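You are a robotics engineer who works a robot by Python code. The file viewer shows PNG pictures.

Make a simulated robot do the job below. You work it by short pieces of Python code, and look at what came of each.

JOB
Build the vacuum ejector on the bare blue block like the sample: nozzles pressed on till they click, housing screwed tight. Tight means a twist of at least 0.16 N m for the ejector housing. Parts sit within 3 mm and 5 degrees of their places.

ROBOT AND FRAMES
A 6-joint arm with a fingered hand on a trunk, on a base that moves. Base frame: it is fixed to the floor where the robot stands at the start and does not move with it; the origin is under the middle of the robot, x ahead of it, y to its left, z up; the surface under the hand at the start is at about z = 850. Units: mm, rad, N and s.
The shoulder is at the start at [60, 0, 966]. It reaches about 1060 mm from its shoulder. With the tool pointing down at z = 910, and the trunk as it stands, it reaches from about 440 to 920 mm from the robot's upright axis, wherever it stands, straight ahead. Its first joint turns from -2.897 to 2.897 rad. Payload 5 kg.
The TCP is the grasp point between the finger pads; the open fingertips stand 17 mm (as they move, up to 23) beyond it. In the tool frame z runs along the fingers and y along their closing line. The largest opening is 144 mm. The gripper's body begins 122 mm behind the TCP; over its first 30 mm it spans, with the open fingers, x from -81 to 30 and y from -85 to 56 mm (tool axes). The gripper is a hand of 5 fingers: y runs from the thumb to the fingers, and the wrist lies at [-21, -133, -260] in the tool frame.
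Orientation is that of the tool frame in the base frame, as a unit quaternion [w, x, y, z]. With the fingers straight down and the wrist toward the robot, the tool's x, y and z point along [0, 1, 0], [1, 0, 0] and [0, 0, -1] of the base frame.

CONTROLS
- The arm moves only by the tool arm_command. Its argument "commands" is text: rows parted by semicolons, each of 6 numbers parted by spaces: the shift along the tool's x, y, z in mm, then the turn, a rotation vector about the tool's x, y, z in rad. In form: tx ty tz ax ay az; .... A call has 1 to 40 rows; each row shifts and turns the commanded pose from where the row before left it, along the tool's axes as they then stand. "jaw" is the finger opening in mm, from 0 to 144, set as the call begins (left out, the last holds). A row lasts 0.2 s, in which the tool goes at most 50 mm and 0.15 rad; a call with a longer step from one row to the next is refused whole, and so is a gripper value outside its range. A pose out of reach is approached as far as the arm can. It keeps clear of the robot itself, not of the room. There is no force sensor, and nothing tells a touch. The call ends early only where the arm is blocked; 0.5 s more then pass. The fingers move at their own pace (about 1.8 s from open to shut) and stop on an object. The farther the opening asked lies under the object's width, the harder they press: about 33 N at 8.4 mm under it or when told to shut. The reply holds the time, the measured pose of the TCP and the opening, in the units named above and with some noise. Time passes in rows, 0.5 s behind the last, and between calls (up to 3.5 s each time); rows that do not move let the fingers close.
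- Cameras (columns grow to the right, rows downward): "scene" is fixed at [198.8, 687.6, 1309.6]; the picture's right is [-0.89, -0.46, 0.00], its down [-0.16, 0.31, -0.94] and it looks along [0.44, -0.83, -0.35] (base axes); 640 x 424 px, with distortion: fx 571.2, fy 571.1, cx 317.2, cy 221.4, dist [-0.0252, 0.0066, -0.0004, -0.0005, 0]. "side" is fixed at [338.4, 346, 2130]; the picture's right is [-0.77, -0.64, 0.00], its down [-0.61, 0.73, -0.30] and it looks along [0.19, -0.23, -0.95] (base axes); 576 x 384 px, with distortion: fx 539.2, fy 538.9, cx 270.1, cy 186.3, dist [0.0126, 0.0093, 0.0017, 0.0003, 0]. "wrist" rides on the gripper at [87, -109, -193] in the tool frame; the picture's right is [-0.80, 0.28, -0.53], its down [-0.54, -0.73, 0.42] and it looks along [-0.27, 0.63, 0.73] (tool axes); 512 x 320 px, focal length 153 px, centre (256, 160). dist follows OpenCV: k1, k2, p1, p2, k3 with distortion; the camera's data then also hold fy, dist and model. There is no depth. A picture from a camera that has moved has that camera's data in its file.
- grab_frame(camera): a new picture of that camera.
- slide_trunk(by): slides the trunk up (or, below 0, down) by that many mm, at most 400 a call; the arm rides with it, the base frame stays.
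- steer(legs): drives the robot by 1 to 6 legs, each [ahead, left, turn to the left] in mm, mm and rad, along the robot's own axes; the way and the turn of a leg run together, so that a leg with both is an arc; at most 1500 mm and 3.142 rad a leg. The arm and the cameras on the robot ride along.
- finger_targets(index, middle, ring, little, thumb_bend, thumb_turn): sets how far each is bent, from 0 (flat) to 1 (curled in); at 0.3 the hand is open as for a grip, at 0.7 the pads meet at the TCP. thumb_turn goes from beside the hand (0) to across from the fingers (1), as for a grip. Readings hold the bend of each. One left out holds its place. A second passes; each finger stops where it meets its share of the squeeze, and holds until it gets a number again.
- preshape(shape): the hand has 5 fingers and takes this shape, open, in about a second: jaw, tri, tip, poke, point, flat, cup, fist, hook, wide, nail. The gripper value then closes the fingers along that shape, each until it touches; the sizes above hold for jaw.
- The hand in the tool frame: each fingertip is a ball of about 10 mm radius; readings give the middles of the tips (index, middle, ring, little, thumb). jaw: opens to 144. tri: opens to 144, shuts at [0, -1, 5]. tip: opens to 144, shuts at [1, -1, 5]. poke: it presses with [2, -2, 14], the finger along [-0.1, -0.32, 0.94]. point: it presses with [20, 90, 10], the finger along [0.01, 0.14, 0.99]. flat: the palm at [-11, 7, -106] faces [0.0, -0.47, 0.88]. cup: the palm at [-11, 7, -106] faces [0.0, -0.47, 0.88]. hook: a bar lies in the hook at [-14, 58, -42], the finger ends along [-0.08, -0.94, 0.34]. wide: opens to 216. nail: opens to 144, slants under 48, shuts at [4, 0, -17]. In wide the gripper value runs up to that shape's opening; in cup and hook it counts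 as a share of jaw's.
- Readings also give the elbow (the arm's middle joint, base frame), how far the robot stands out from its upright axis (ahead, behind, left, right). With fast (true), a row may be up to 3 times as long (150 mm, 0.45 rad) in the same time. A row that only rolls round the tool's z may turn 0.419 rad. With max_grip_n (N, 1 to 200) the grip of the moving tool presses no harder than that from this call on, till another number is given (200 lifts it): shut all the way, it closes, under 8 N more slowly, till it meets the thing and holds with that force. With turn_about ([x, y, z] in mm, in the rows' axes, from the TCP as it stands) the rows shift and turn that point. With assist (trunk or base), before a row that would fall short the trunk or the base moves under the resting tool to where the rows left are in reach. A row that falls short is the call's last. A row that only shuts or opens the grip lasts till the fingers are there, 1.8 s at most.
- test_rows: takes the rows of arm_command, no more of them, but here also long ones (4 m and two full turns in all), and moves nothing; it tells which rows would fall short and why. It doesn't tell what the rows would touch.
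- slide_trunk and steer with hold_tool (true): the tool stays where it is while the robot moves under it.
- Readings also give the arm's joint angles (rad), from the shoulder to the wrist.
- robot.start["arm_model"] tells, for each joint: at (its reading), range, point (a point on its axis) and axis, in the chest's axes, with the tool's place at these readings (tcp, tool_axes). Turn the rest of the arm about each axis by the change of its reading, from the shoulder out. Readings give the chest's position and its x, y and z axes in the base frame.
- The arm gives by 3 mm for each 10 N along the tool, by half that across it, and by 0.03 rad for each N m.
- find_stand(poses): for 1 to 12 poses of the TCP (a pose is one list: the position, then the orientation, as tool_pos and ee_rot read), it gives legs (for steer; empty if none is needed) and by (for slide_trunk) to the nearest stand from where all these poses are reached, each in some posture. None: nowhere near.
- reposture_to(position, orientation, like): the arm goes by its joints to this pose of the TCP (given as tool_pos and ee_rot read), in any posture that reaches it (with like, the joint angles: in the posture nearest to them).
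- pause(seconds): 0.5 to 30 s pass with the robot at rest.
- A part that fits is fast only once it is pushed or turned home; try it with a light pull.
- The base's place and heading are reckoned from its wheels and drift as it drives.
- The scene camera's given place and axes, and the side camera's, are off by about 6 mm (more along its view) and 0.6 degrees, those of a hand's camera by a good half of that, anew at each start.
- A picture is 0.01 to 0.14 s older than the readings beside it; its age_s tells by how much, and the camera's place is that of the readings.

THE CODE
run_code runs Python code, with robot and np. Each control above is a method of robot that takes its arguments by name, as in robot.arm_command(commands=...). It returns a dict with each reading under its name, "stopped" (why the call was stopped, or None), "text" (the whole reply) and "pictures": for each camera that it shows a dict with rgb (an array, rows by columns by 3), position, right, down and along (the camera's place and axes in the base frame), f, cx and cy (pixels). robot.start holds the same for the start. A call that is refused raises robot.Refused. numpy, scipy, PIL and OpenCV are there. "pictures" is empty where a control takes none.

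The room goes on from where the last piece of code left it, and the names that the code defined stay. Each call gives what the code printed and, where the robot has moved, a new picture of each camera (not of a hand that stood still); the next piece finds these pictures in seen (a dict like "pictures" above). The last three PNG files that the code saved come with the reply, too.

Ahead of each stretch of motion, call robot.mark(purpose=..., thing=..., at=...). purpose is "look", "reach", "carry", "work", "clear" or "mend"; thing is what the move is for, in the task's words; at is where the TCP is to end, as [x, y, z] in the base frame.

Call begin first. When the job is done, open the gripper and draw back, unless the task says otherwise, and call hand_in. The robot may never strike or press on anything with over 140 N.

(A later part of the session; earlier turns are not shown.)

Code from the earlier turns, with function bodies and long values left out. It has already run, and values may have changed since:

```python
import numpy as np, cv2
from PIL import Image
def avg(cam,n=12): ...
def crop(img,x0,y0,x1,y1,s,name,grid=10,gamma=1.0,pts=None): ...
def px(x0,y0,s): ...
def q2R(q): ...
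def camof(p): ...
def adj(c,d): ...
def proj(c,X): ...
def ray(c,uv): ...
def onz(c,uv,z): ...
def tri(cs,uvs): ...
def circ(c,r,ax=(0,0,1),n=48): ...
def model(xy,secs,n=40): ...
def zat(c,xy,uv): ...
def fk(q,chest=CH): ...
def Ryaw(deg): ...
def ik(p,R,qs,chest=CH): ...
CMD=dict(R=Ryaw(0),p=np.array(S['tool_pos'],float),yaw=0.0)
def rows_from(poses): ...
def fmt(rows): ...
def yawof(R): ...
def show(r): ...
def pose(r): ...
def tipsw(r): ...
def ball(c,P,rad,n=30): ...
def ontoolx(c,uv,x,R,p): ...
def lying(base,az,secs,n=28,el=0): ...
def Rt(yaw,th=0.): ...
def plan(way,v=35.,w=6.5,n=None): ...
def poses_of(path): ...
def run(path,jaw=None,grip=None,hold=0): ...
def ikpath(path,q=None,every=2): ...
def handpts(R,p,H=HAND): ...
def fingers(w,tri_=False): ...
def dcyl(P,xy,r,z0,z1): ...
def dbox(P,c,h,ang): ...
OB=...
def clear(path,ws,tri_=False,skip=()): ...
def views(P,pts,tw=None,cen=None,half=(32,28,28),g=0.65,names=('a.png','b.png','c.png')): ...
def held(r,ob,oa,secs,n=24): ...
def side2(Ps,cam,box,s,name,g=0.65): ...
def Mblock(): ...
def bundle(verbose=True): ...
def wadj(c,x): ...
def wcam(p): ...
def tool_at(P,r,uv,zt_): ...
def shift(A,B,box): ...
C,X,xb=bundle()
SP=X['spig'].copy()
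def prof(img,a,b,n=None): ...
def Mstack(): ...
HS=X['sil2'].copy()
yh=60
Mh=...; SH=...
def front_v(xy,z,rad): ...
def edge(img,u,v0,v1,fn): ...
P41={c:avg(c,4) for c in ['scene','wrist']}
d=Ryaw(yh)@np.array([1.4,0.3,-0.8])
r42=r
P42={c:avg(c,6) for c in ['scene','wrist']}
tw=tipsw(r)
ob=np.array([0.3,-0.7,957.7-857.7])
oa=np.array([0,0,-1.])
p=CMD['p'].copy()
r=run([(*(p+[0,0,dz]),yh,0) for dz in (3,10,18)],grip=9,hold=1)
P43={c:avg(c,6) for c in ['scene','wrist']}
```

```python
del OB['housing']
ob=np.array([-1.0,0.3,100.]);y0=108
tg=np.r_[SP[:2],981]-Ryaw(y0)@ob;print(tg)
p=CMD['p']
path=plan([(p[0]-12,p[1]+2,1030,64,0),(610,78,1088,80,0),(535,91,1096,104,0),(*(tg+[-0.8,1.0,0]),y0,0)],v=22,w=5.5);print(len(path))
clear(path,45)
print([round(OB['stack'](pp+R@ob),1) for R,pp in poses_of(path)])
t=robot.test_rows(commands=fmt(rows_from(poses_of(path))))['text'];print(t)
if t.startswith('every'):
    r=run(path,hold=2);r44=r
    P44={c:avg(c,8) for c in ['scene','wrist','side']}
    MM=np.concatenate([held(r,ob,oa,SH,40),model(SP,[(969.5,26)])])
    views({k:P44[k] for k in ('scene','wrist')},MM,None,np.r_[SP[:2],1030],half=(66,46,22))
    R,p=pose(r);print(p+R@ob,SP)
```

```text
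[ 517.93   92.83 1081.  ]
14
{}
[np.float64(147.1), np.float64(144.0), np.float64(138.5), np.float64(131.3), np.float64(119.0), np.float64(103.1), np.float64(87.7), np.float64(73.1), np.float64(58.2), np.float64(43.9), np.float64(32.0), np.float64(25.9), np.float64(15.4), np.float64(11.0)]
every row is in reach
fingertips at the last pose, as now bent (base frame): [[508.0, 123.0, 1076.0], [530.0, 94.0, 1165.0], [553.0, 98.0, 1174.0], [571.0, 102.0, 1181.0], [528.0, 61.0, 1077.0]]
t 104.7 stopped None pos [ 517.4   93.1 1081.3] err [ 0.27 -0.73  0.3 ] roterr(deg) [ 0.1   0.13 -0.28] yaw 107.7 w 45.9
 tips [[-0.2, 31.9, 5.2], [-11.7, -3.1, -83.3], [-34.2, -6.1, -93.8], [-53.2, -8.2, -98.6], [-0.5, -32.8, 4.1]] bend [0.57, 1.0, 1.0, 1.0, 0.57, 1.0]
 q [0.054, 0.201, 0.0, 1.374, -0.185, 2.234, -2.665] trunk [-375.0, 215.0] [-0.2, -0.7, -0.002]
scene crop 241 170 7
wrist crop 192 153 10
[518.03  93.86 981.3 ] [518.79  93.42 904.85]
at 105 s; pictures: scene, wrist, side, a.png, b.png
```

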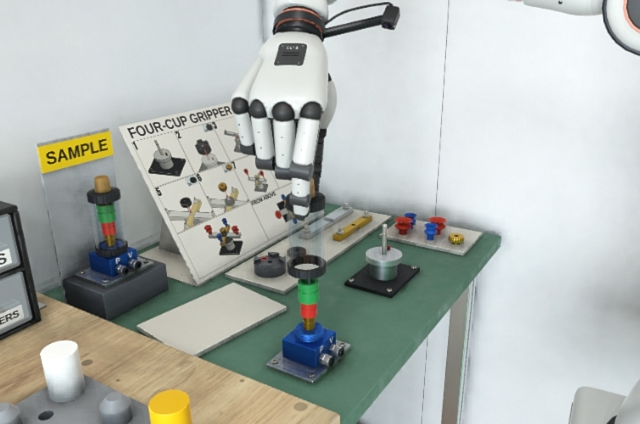

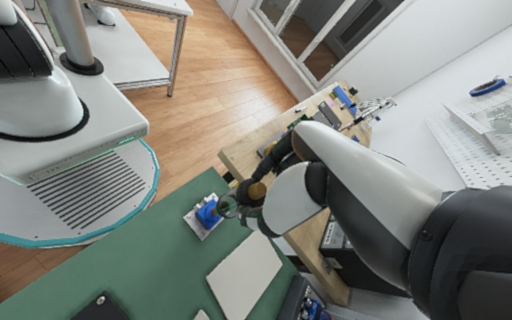

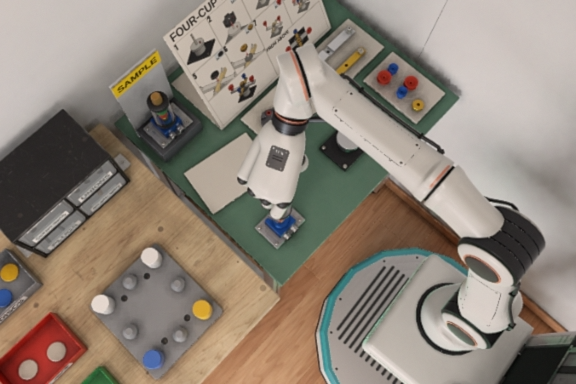

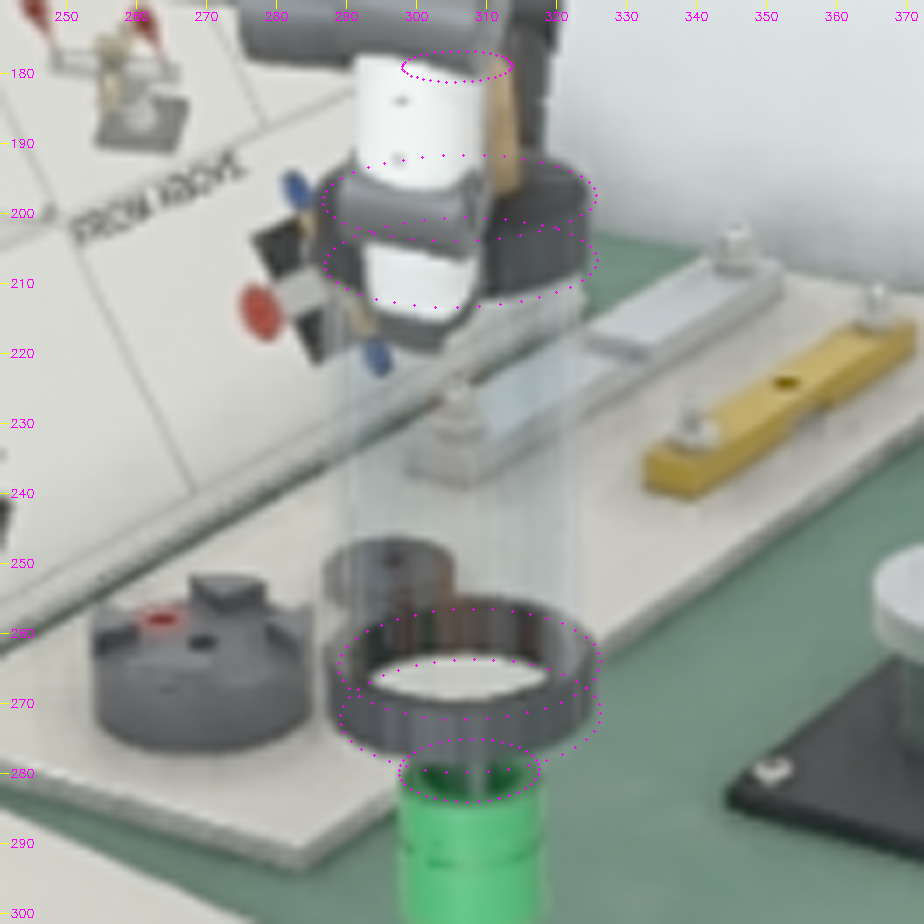

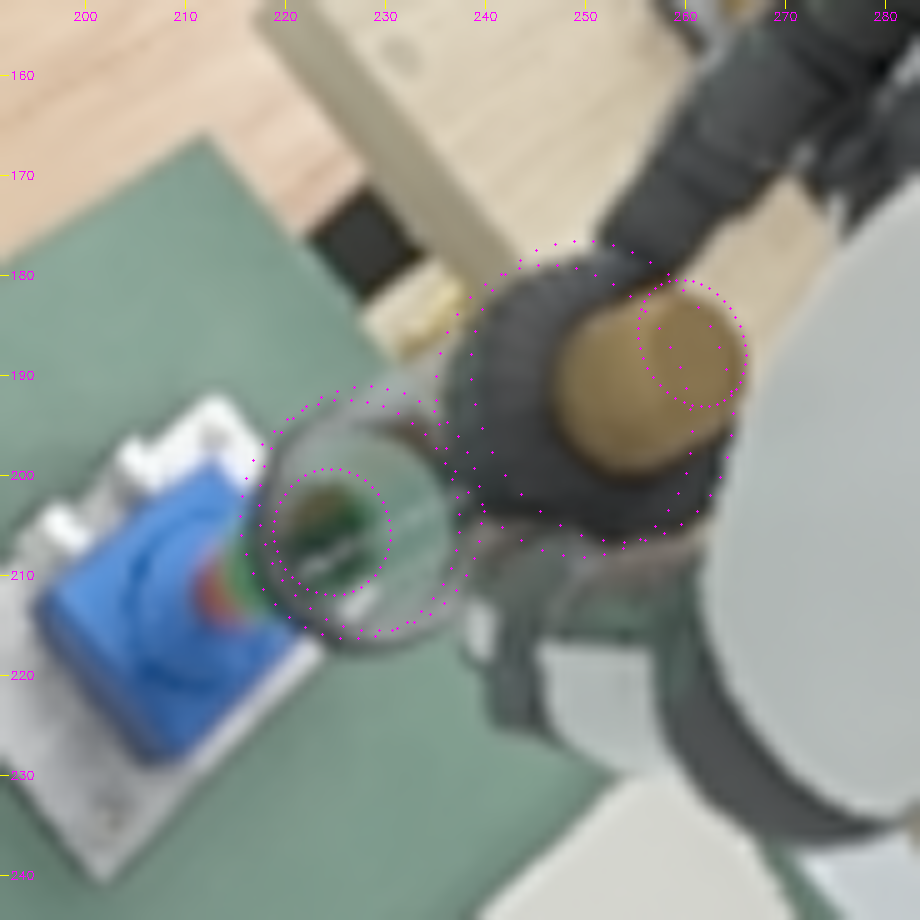

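```python
P45={c:avg(c,16) for c in ['scene','wrist','side']}
Image.fromarray(cv2.resize(P45['scene']['rgb'].astype(np.uint8),None,fx=2,fy=2,interpolation=cv2.INTER_CUBIC)).save('a.png')
u,v=proj(C['scene'],np.array([SP[0],SP[1],970.])).round().astype(int);print(u,v)
crop(P45['scene']['rgb'],u-60,v-95,u+60,v+85,6,'b.png',gamma=0.65)
Image.fromarray(cv2.resize(P45['wrist']['rgb'].astype(np.uint8),None,fx=2.4,fy=2.4,interpolation=cv2.INTER_CUBIC)).save('c.png')
print(OB.keys())
```

```text
308 279
dict_keys(['block', 'table', 'tray', 'wood', 'post', 'ped', 'placard', 'hub', 'stack'])
at 105 s; pictures: a.png, b.png, c.png
```

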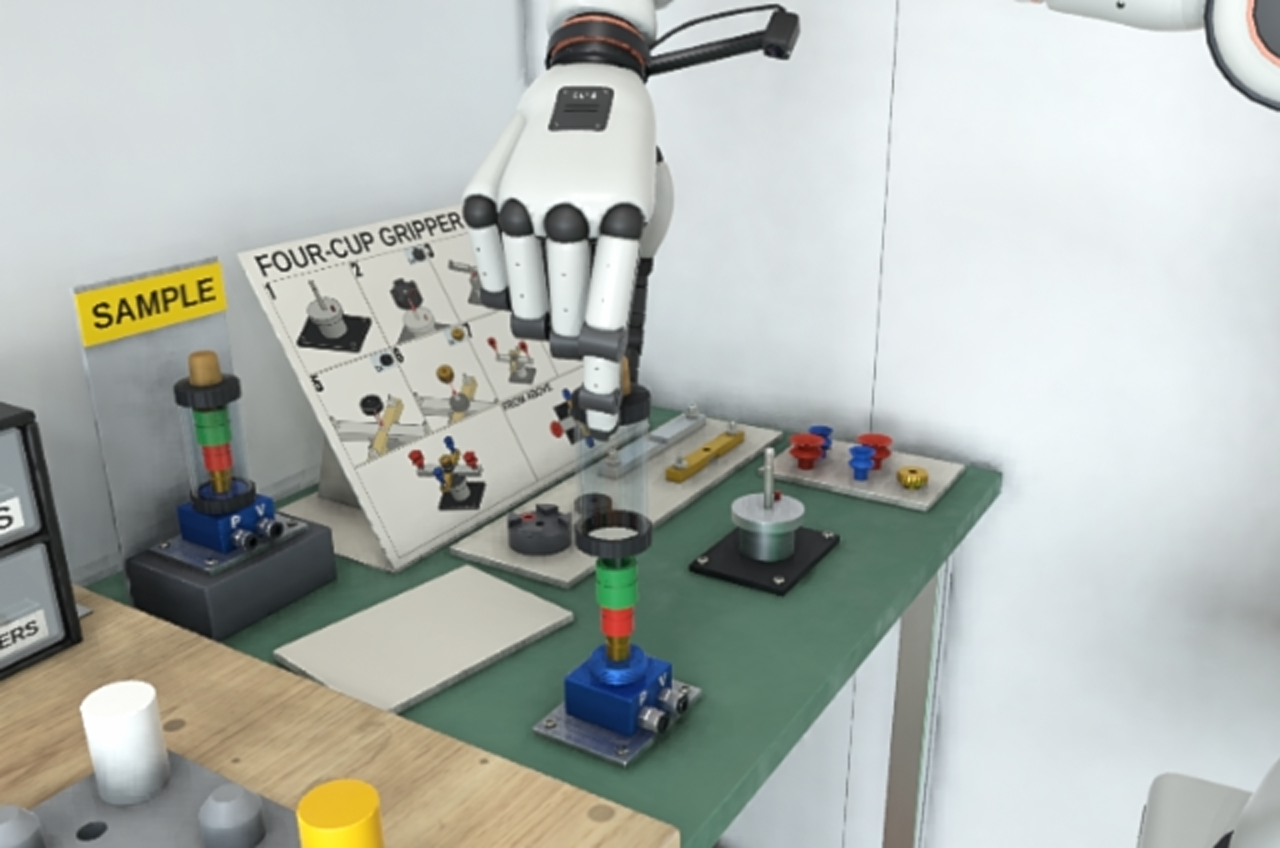

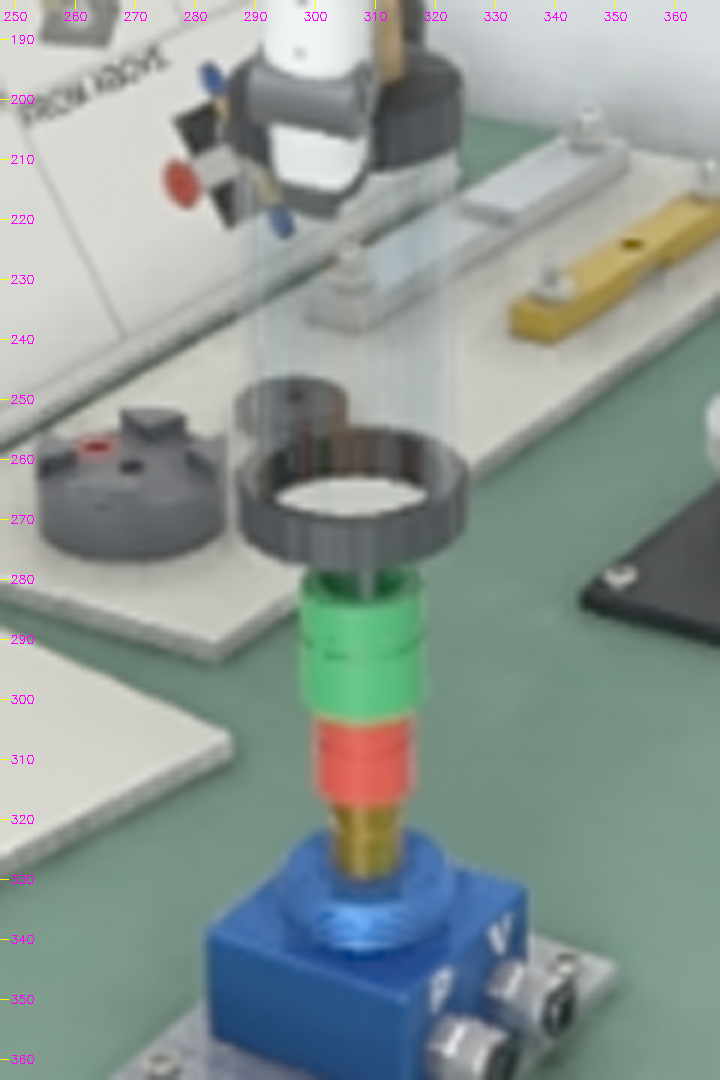

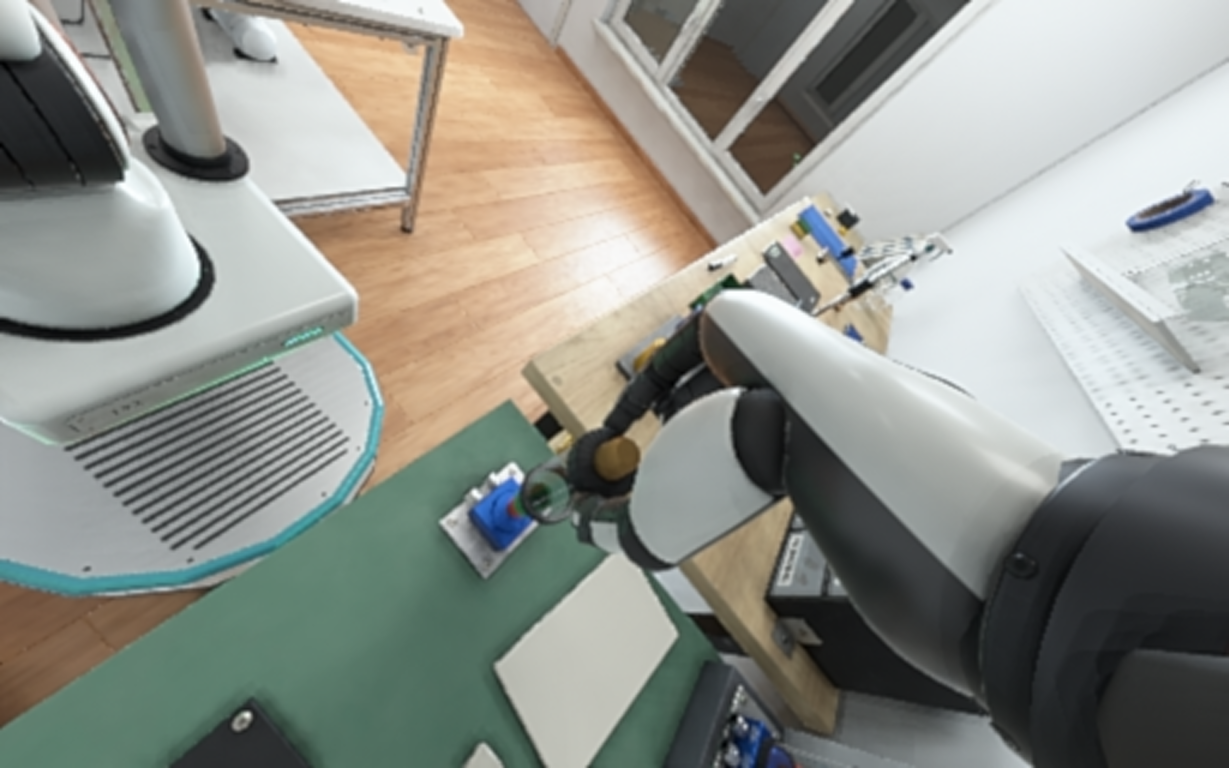

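```python
robot.mark(purpose="carry", thing="ejector housing", at=[516,94.5,1005])
path=plan([(516.0,94.5,1068,108,0),(516.0,94.5,1005,108,0)],v=14)
print(path.round(1))
r46=run(path)
P46={c:avg(c,16) for c in ['scene','wrist','side']}
pts=np.concatenate([model(SP,[(905.5,48),(916,48)],32),model(SP,[(897.4,39),(886.1,39)],24)])
views(P46,pts,None,np.array([SP[0],SP[1],905.]),half=(36,28,28))
```

```text
[[ 516.8   94.  1077.8  108.     0. ]
 [ 516.    94.5 1068.4  108.     0. ]
 [ 516.    94.5 1055.7  108.     0. ]
 [ 516.    94.5 1043.1  108.     0. ]
 [ 516.    94.5 1030.4  108.     0. ]
 [ 516.    94.5 1017.7  108.     0. ]
 [ 516.    94.5 1008.2  108.     0. ]
 [ 516.    94.5 1005.   108.     0. ]]
t 106.6 stopped None pos [ 516.7   95.8 1004.1] err [ 0.7  1.3 -0.9] roterr(deg) [-0.05  0.34 -0.28] yaw 107.7 w 45.9
 tips [[-0.2, 31.9, 5.2], [-11.7, -3.1, -83.3], [-34.2, -6.1, -93.8], [-53.2, -8.2, -98.6], [-0.1, -32.4, 3.5]] bend [0.57, 1.0, 1.0, 1.0, 0.57, 1.0]
 q [0.051, 0.197, 0.0, 1.564, -0.061, 1.997, -2.63] trunk [-375.0, 215.0] [-0.2, -0.7, -0.002]
scene crop 272 287 13
wrist crop 199 178 17
side crop 252 190 17
at 107 s; pictures: scene, wrist, side, a.png, b.png, c.png
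```

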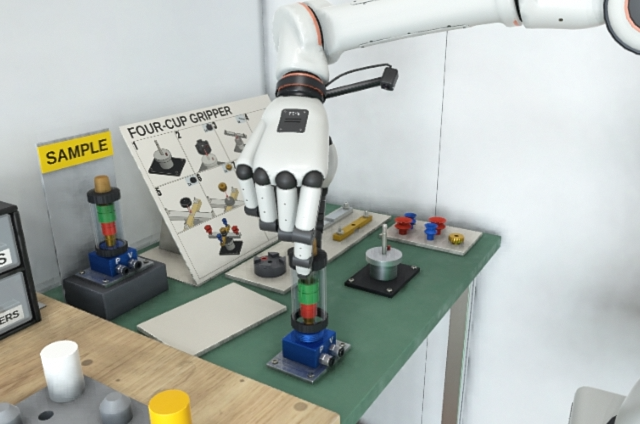

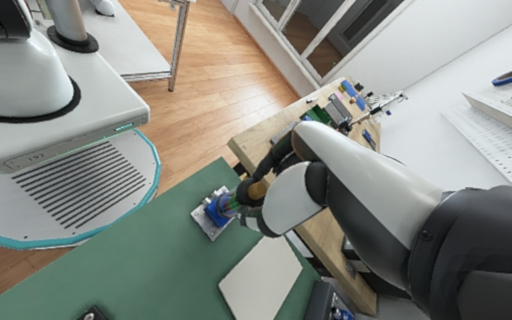

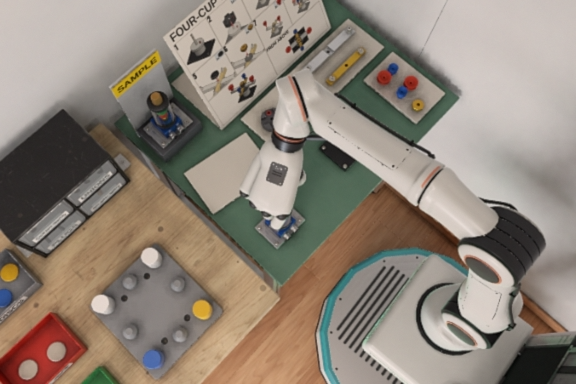

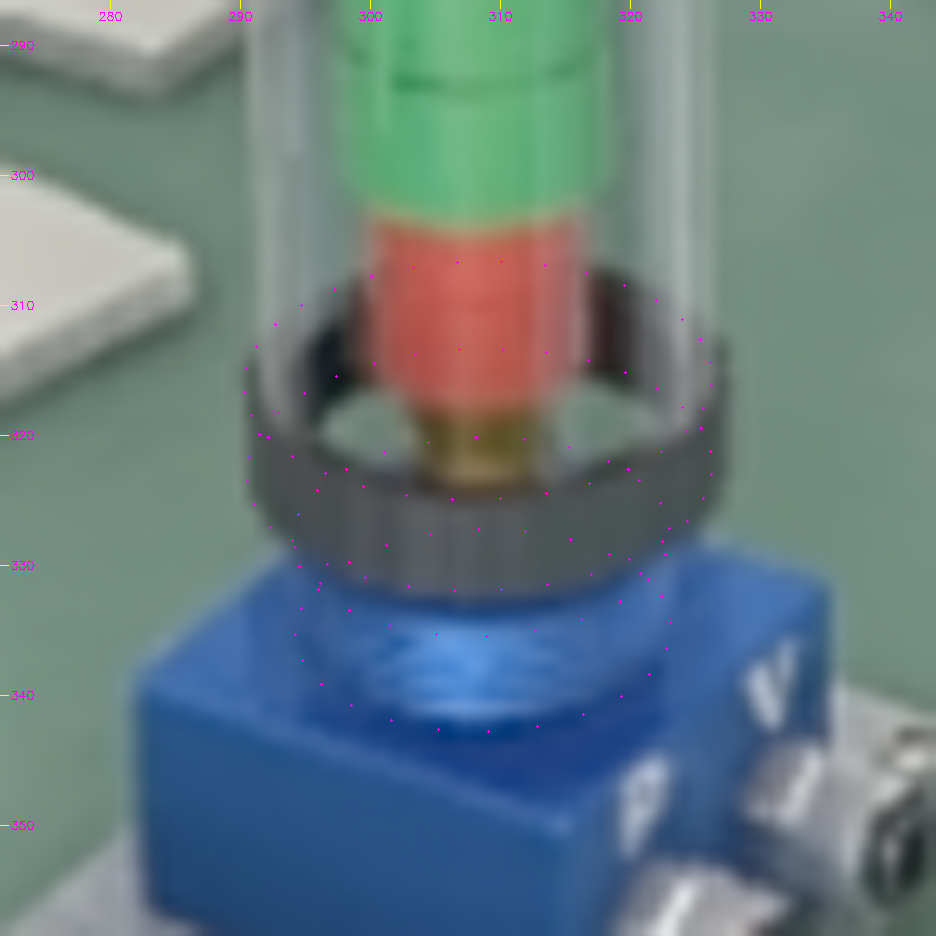

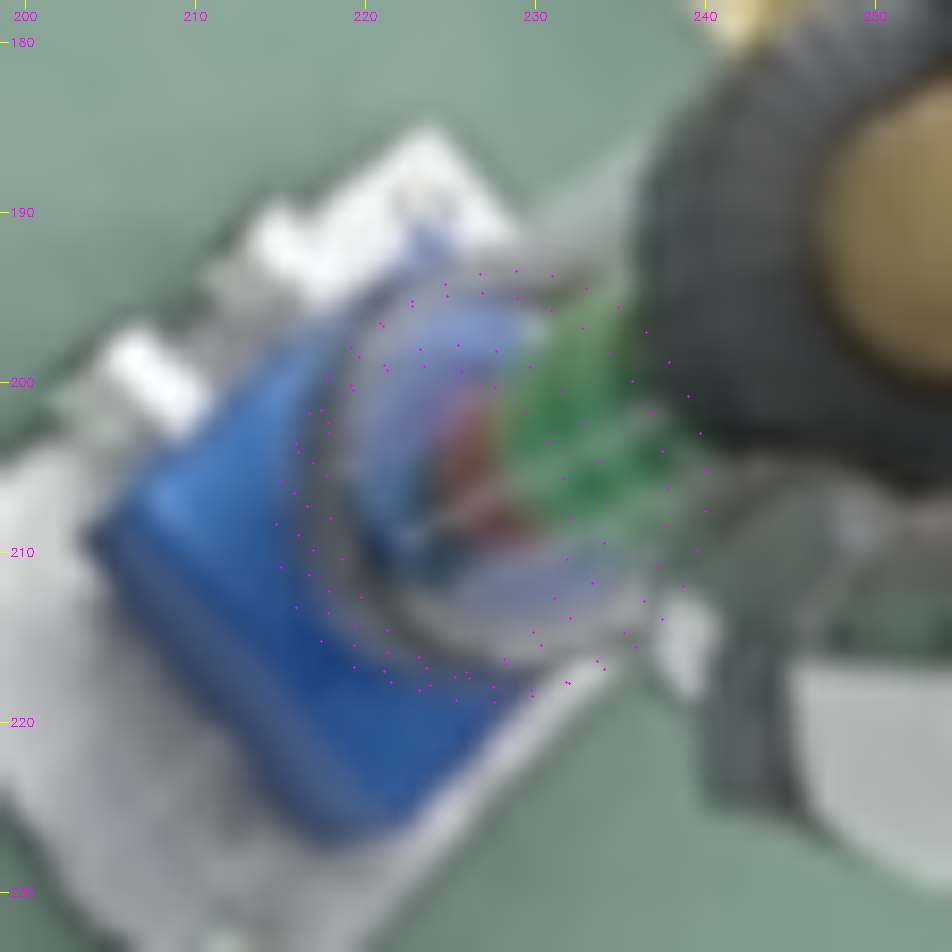

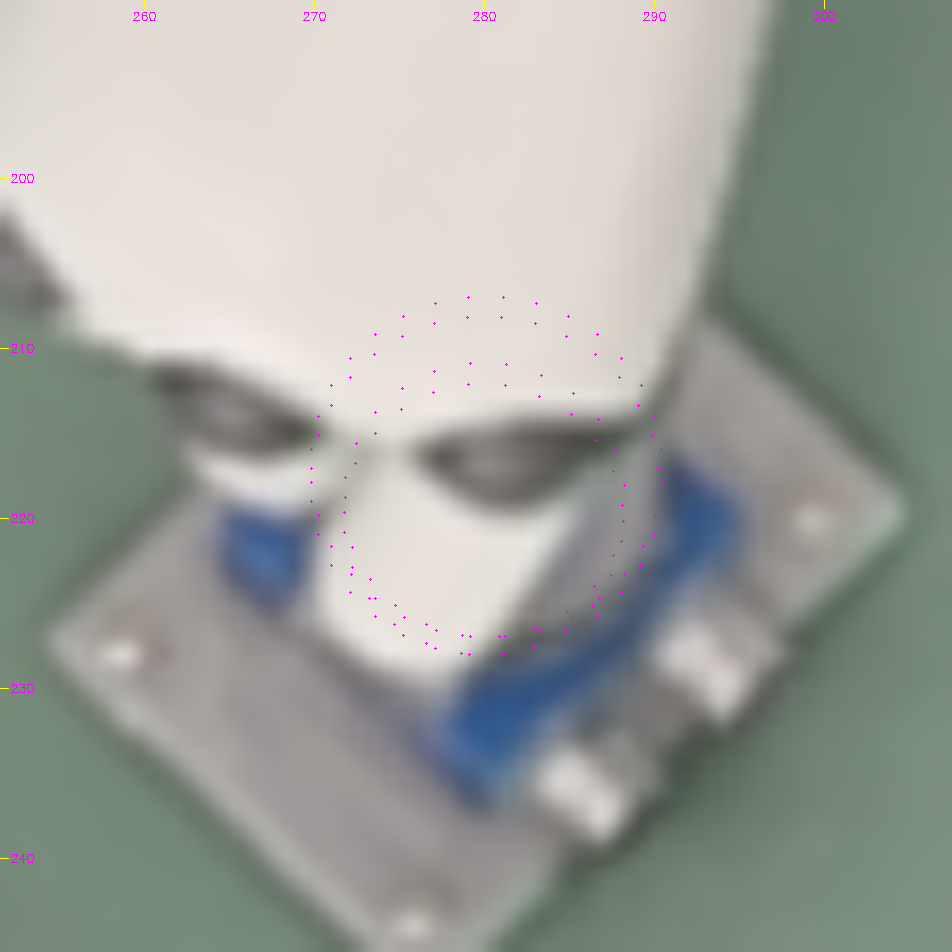

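```python
robot.mark(purpose="carry", thing="ejector housing", at=[516.4,94.4,995])
path=plan([(516.4,94.4,1001,108,0),(516.4,94.4,995,108,0)],v=3.5)
print(path.round(1))
r47=run(path)
P47={c:avg(c,16) for c in ['scene','wrist','side']}
pts=np.concatenate([model(SP,[(896,48),(906.5,48),(984.5,48),(996.5,48)],32)])
u,v=308,290
Image.fromarray(np.hstack([crop(P['scene']['rgb'],u-35,v-62,u+35,v+66,7,None,gamma=0.65,pts=proj(C['scene'],pts) if P is P47 else None) for P in (P46,P47)])).save('a.png')
print('ring',shift(P46['scene']['rgb'],P47['scene']['rgb'],(289,250,327,268)))
```

```text
[[ 516.1   94.5 1004.2  108.     0. ]
 [ 516.4   94.4 1001.7  108.     0. ]
 [ 516.4   94.4  998.3  108.     0. ]
 [ 516.4   94.4  995.8  108.     0. ]
 [ 516.4   94.4  995.   108.     0. ]]
t 108.0 stopped None pos [517.4  93.9 995.7] err [ 1.  -0.5  0.7] roterr(deg) [-0.04  0.23 -0.28] yaw 107.7 w 45.9
 tips [[-0.2, 31.9, 5.2], [-11.7, -3.1, -83.3], [-34.2, -6.1, -93.8], [-53.2, -8.2, -98.6], [-0.1, -32.4, 3.5]] bend [0.57, 1.0, 1.0, 1.0, 0.57, 1.0]
 q [0.052, 0.202, 0.0, 1.581, -0.047, 1.972, -2.632] trunk [-375.0, 215.0] [-0.2, -0.7, -0.002]
ring (array([0.  , 6.43]), 0.08)
at 108 s; pictures: scene, wrist, side, a.png
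```

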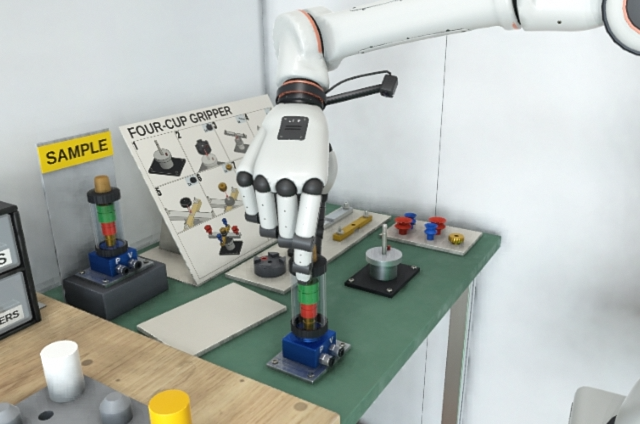

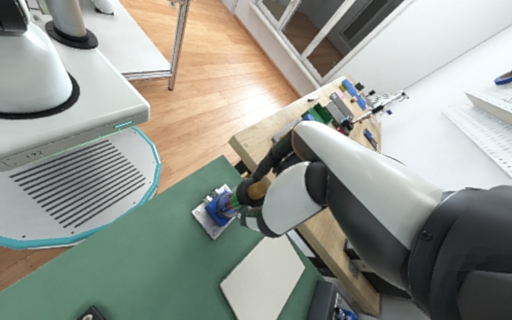

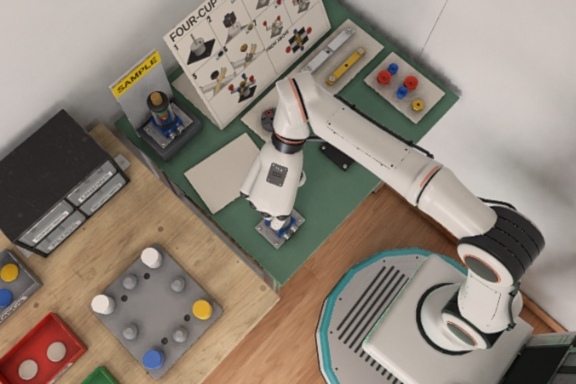

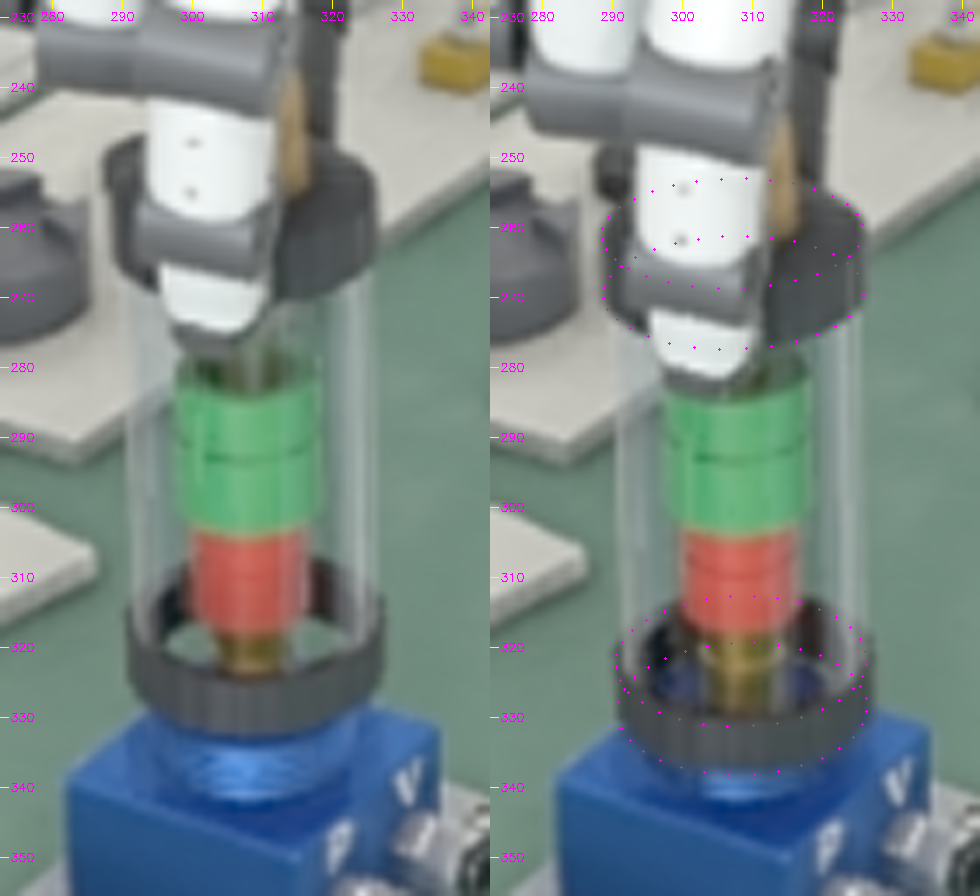

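```python
def ppm(p): 
    a=proj(C['scene'],np.array(p,float));b=proj(C['scene'],np.array(p,float)-[0,0,1]);return b-a
print(ppm([SP[0]-10,SP[1]+20,995]),ppm([SP[0]-10,SP[1]+20,900]))
print('cap right',shift(P46['scene']['rgb'],P47['scene']['rgb'],(300,250,320,268)))
print('hand',shift(P46['scene']['rgb'],P47['scene']['rgb'],(275,215,310,245)))
from scipy.ndimage import map_coordinates
def colprof(P,u0,u1,v0,v1,ch=2):
    return P['scene']['rgb'][v0:v1,u0:u1,ch].mean(1)
for P in (P45,P46,P47):
    print(colprof(P,305,312,326,346).round(0))
print('wrist housing', shift(P46['wrist']['rgb'],P47['wrist']['rgb'],(234,178,262,205)))
```

```text
[0.01 0.72] [0.01 0.66]
cap right (array([-0.08,  6.46]), 0.04)
hand (array([0.16, 6.82]), 0.3)
[ 29.  30.  34.  50.  65.  80.  97. 107. 140. 201. 226. 220. 207. 200. 185. 190. 123.  93.  98. 105.]
[ 52.  54.  54.  53.  54.  57.  66.  71. 105. 165. 192. 191. 184. 181. 169. 174. 113.  87.  91.  94.]
[ 24.  27.  28.  26.  31.  45.  50.  51.  51.  50.  52.  65. 101. 140. 146. 154. 103.  80.  81.  84.]
wrist housing (array([ 0.09, -0.05]), 0.2)
at 108 s; pictures: none, as the robot has not moved
```

```python
cen_t=np.array([-1.0,-0.5,0])
AX=(CMD['p']+CMD['R']@cen_t)[:2].copy();print(AX)
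def twist(y0,y1,z0,z1,step=8.0,lead=0.0,ct=None):
    ct=cen_t if ct is None else ct
    n=int(np.ceil(abs(y1-y0)/step))+2
    k=np.arange(n)+0.5; vel=np.minimum(1,np.minimum(k,n-k)/2.0); u=np.cumsum(vel)/vel.sum()
    out=[]
    for s in u:
        y=y0+(y1-y0)*s; o=Rt(y,0)@ct
        z=z0+(z1-z0)*s-lead*(1-s)*min(1,s/0.15)
        out.append([AX[0]-o[0],AX[1]-o[1],z,y,0])
    return np.array(out)
full=twist(108,-118,995,990)
clear(full,45.,skip=('stack','block'))
print(robot.test_rows(commands=fmt(rows_from(poses_of(full))))['text'][:400])
path=twist(108,0,995,992.8,lead=1.0)
print(path.round(1))
robot.mark(purpose="work", thing="ejector housing", at=[round(float(v),1) for v in path[-1][:3]])
r48=run(path,jaw=0,grip=12)
P48={c:avg(c,16) for c in ['scene','wrist','side']}
def showH(Ps,name='a.png'):
    Image.fromarray(np.hstack([crop(P['scene']['rgb'],u-35,v-62,u+35,v+66,7,None,gamma=0.65) for P in Ps])).save(name)
u,v=308,290
showH([P47,P48])
for P in (P47,P48): print(colprof(P,305,312,326,346).round(0))
```

```text
[517.51  94.23]
{}
every row is in reach
fingertips at the last pose, as now bent (base frame): [[503.0, 64.0, 985.0], [509.0, 100.0, 1074.0], [490.0, 114.0, 1083.0], [475.0, 124.0, 1090.0], [534.0, 121.0, 986.0]]
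[[516.4  94.4 994.8 106.1   0. ]
 [516.4  94.5 994.4 100.3   0. ]
 [516.5  94.7 993.9  92.6   0. ]
 [516.6  94.8 993.7  84.9   0. ]
 [516.6  94.9 993.7  77.1   0. ]
 [516.7  95.1 993.6  69.4   0. ]
 [516.9  95.1 993.5  61.7   0. ]
 [517.   95.2 993.4  54.    0. ]
 [517.1  95.3 993.3  46.3   0. ]
 [517.3  95.3 993.2  38.6   0. ]
 [517.4  95.3 993.1  30.9   0. ]
 [517.6  95.3 993.1  23.1   0. ]
 [517.7  95.3 993.   15.4   0. ]
 [517.9  95.3 992.9   7.7   0. ]
 [518.   95.2 992.8   1.9   0. ]
 [518.   95.2 992.8   0.    0. ]]
t 111.6 stopped None pos [519.6  93.7 993.5] err [ 1.59 -1.53  0.7 ] roterr(deg) [-0.16 -0.16  0.  ] yaw 0.0 w 44.7
 tips [[0.0, 30.0, 5.0], [-11.7, -3.1, -83.3], [-34.2, -6.1, -93.8], [-53.2, -8.2, -98.6], [-0.1, -32.4, 3.5]] bend [0.58, 1.0, 1.0, 1.0, 0.58, 1.0]
 q [-0.22, -0.325, 0.0, 2.138, -0.421, 0.813, 0.124] trunk [-375.0, 215.0] [-0.2, -0.7, -0.002]
[ 24.  27.  28.  26.  31.  45.  50.  51.  51.  50.  52.  65. 101. 140. 146. 154. 103.  80.  81.  84.]
[32. 31. 31. 37. 42. 42. 35. 37. 46. 49. 49. 48. 48. 53. 68. 93. 79. 68. 71. 80.]
at 112 s; pictures: scene, wrist, side, a.png
```

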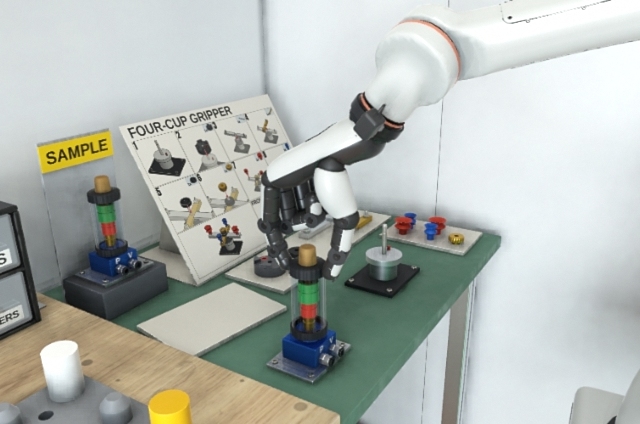

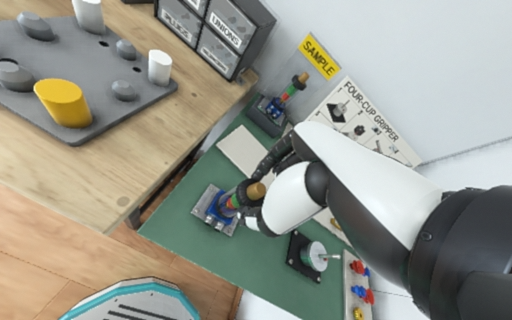

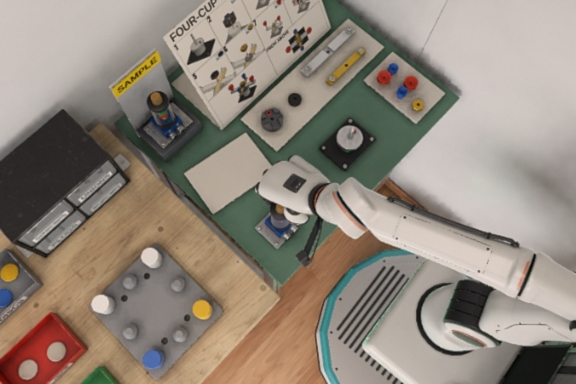

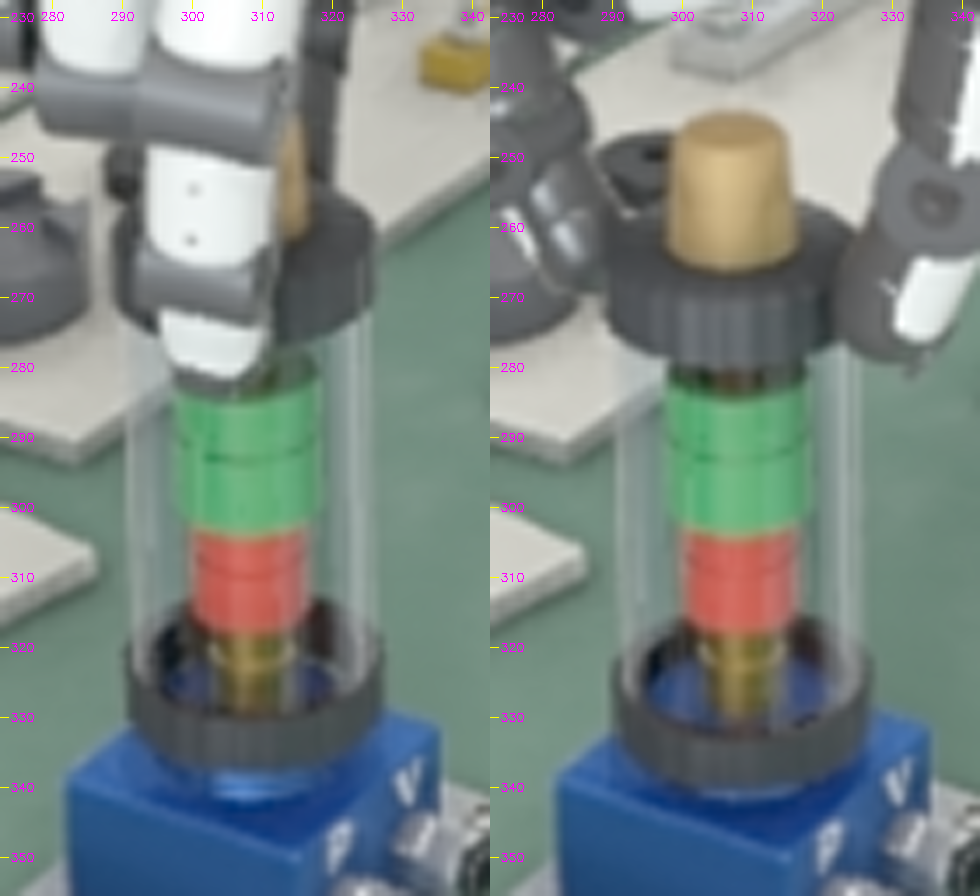

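```python
print('ring',shift(P47['scene']['rgb'],P48['scene']['rgb'],(296,328,320,336)))
print('ring L',shift(P47['scene']['rgb'],P48['scene']['rgb'],(287,316,297,330)),'R',shift(P47['scene']['rgb'],P48['scene']['rgb'],(320,314,330,328)))
print('wrist housing', shift(P47['wrist']['rgb'],P48['wrist']['rgb'],(240,180,262,203)))
def hmodel(zb,xy=SP): return model(xy,[(zb+z,d) for z,d in SH],32)
pts=hmodel(892.5)
crop(P48['scene']['rgb'],u-40,235,u+40,295,12,'a.png',gamma=0.65,pts=proj(C['scene'],np.concatenate([pts,tipsw(r48)[[0,4]]])))
crop(P48['scene']['rgb'],u-40,300,u+40,360,12,'b.png',gamma=0.55,pts=proj(C['scene'],pts))
side2([P47,P48],'wrist',(205,165,275,235),8,'c.png')
```

```text
ring (array([-0.42,  2.86]), 0.61)
ring L (array([-0.34,  2.24]), 0.13) R (array([-0.35,  2.75]), 0.18)
wrist housing (array([-1.69,  1.11]), 0.58)
at 112 s; pictures: a.png, b.png, c.png
```

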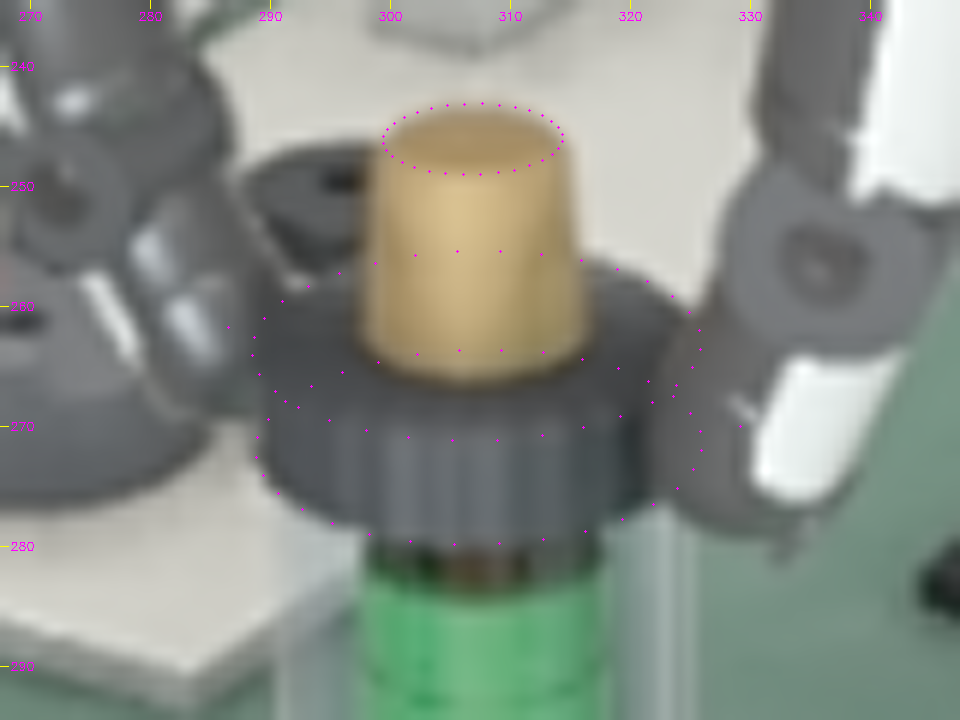

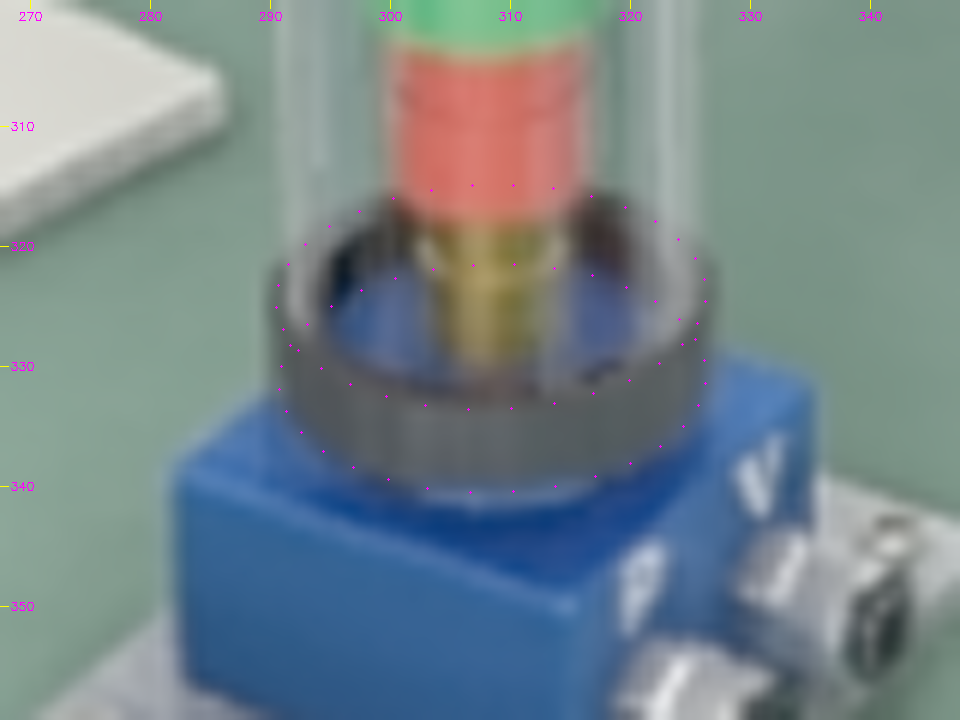

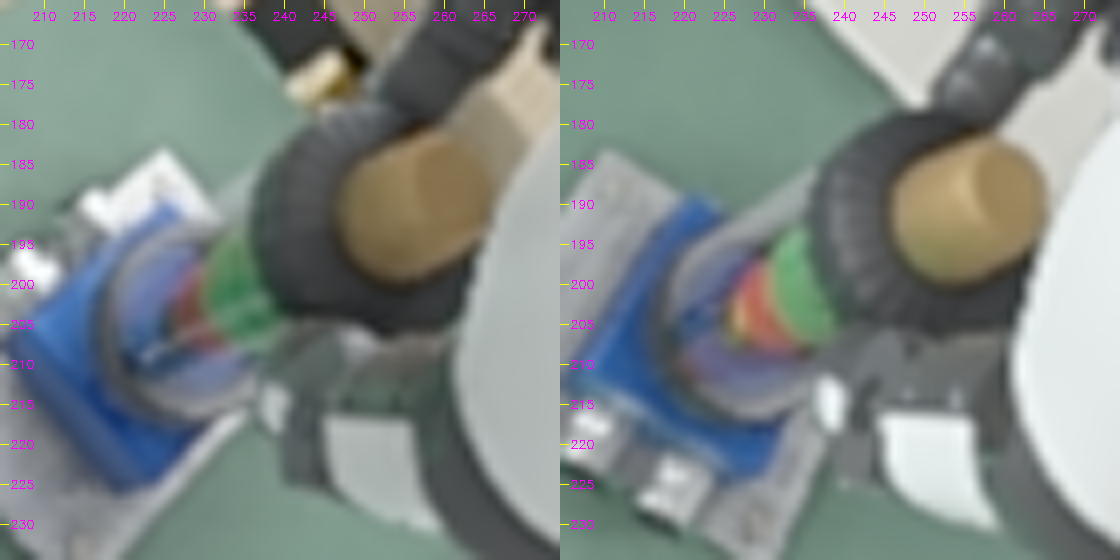

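```python
AX0=AX.copy(); AX=np.array([518.0,93.8])
path=twist(0,-118,992.8,990.3,lead=1.0)
k=np.minimum(1,(np.arange(len(path))+1)/4.)
path[:,:2]+=np.outer(1-k,AX0-AX)
robot.mark(purpose="work", thing="ejector housing", at=[round(float(v),1) for v in path[-1][:3]])
r49=run(path)
P49={c:avg(c,16) for c in ['scene','wrist','side']}
showH([P48,P49])
for P in (P48,P49): print(colprof(P,305,312,326,346).round(0))
def dring(A,B): 
    print('ring',shift(A['scene']['rgb'],B['scene']['rgb'],(296,329,320,338)),'L',shift(A['scene']['rgb'],B['scene']['rgb'],(287,318,297,330)),'R',shift(A['scene']['rgb'],B['scene']['rgb'],(320,316,330,328)))
dring(P48,P49)
side2([P48,P49],'wrist',(205,165,275,235),8,'c.png')
print(r49["joints allow a turn about the tool's z of"])
```

```text
t 115.2 stopped None pos [520.1  92.6 992.8] err [ 1.45 -0.29  2.5 ] roterr(deg) [-0.28 -0.17 -0.02] yaw -118.0 w 44.3
 tips [[0.0, 30.0, 5.0], [-11.7, -3.1, -83.3], [-34.2, -6.1, -93.8], [-53.2, -8.2, -98.6], [-0.9, -33.1, 3.9]] bend [0.58, 1.0, 1.0, 1.0, 0.58, 1.0]
 q [-0.414, 0.288, 0.0, 1.48, -1.319, 2.405, 1.538] trunk [-375.0, 215.0] [-0.2, -0.7, -0.002]
[32. 31. 31. 37. 42. 42. 35. 37. 46. 49. 49. 48. 48. 53. 68. 93. 79. 68. 71. 80.]
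[32. 32. 32. 38. 44. 47. 43. 37. 41. 45. 47. 46. 46. 48. 59. 80. 72. 66. 70. 79.]
ring (array([0.14, 0.67]), 0.39) L (array([-0.03,  0.62]), 0.13) R (array([-0.  ,  0.26]), 0.12)
[0.524, -4.189]
at 115 s; pictures: scene, wrist, side, a.png, c.png
```

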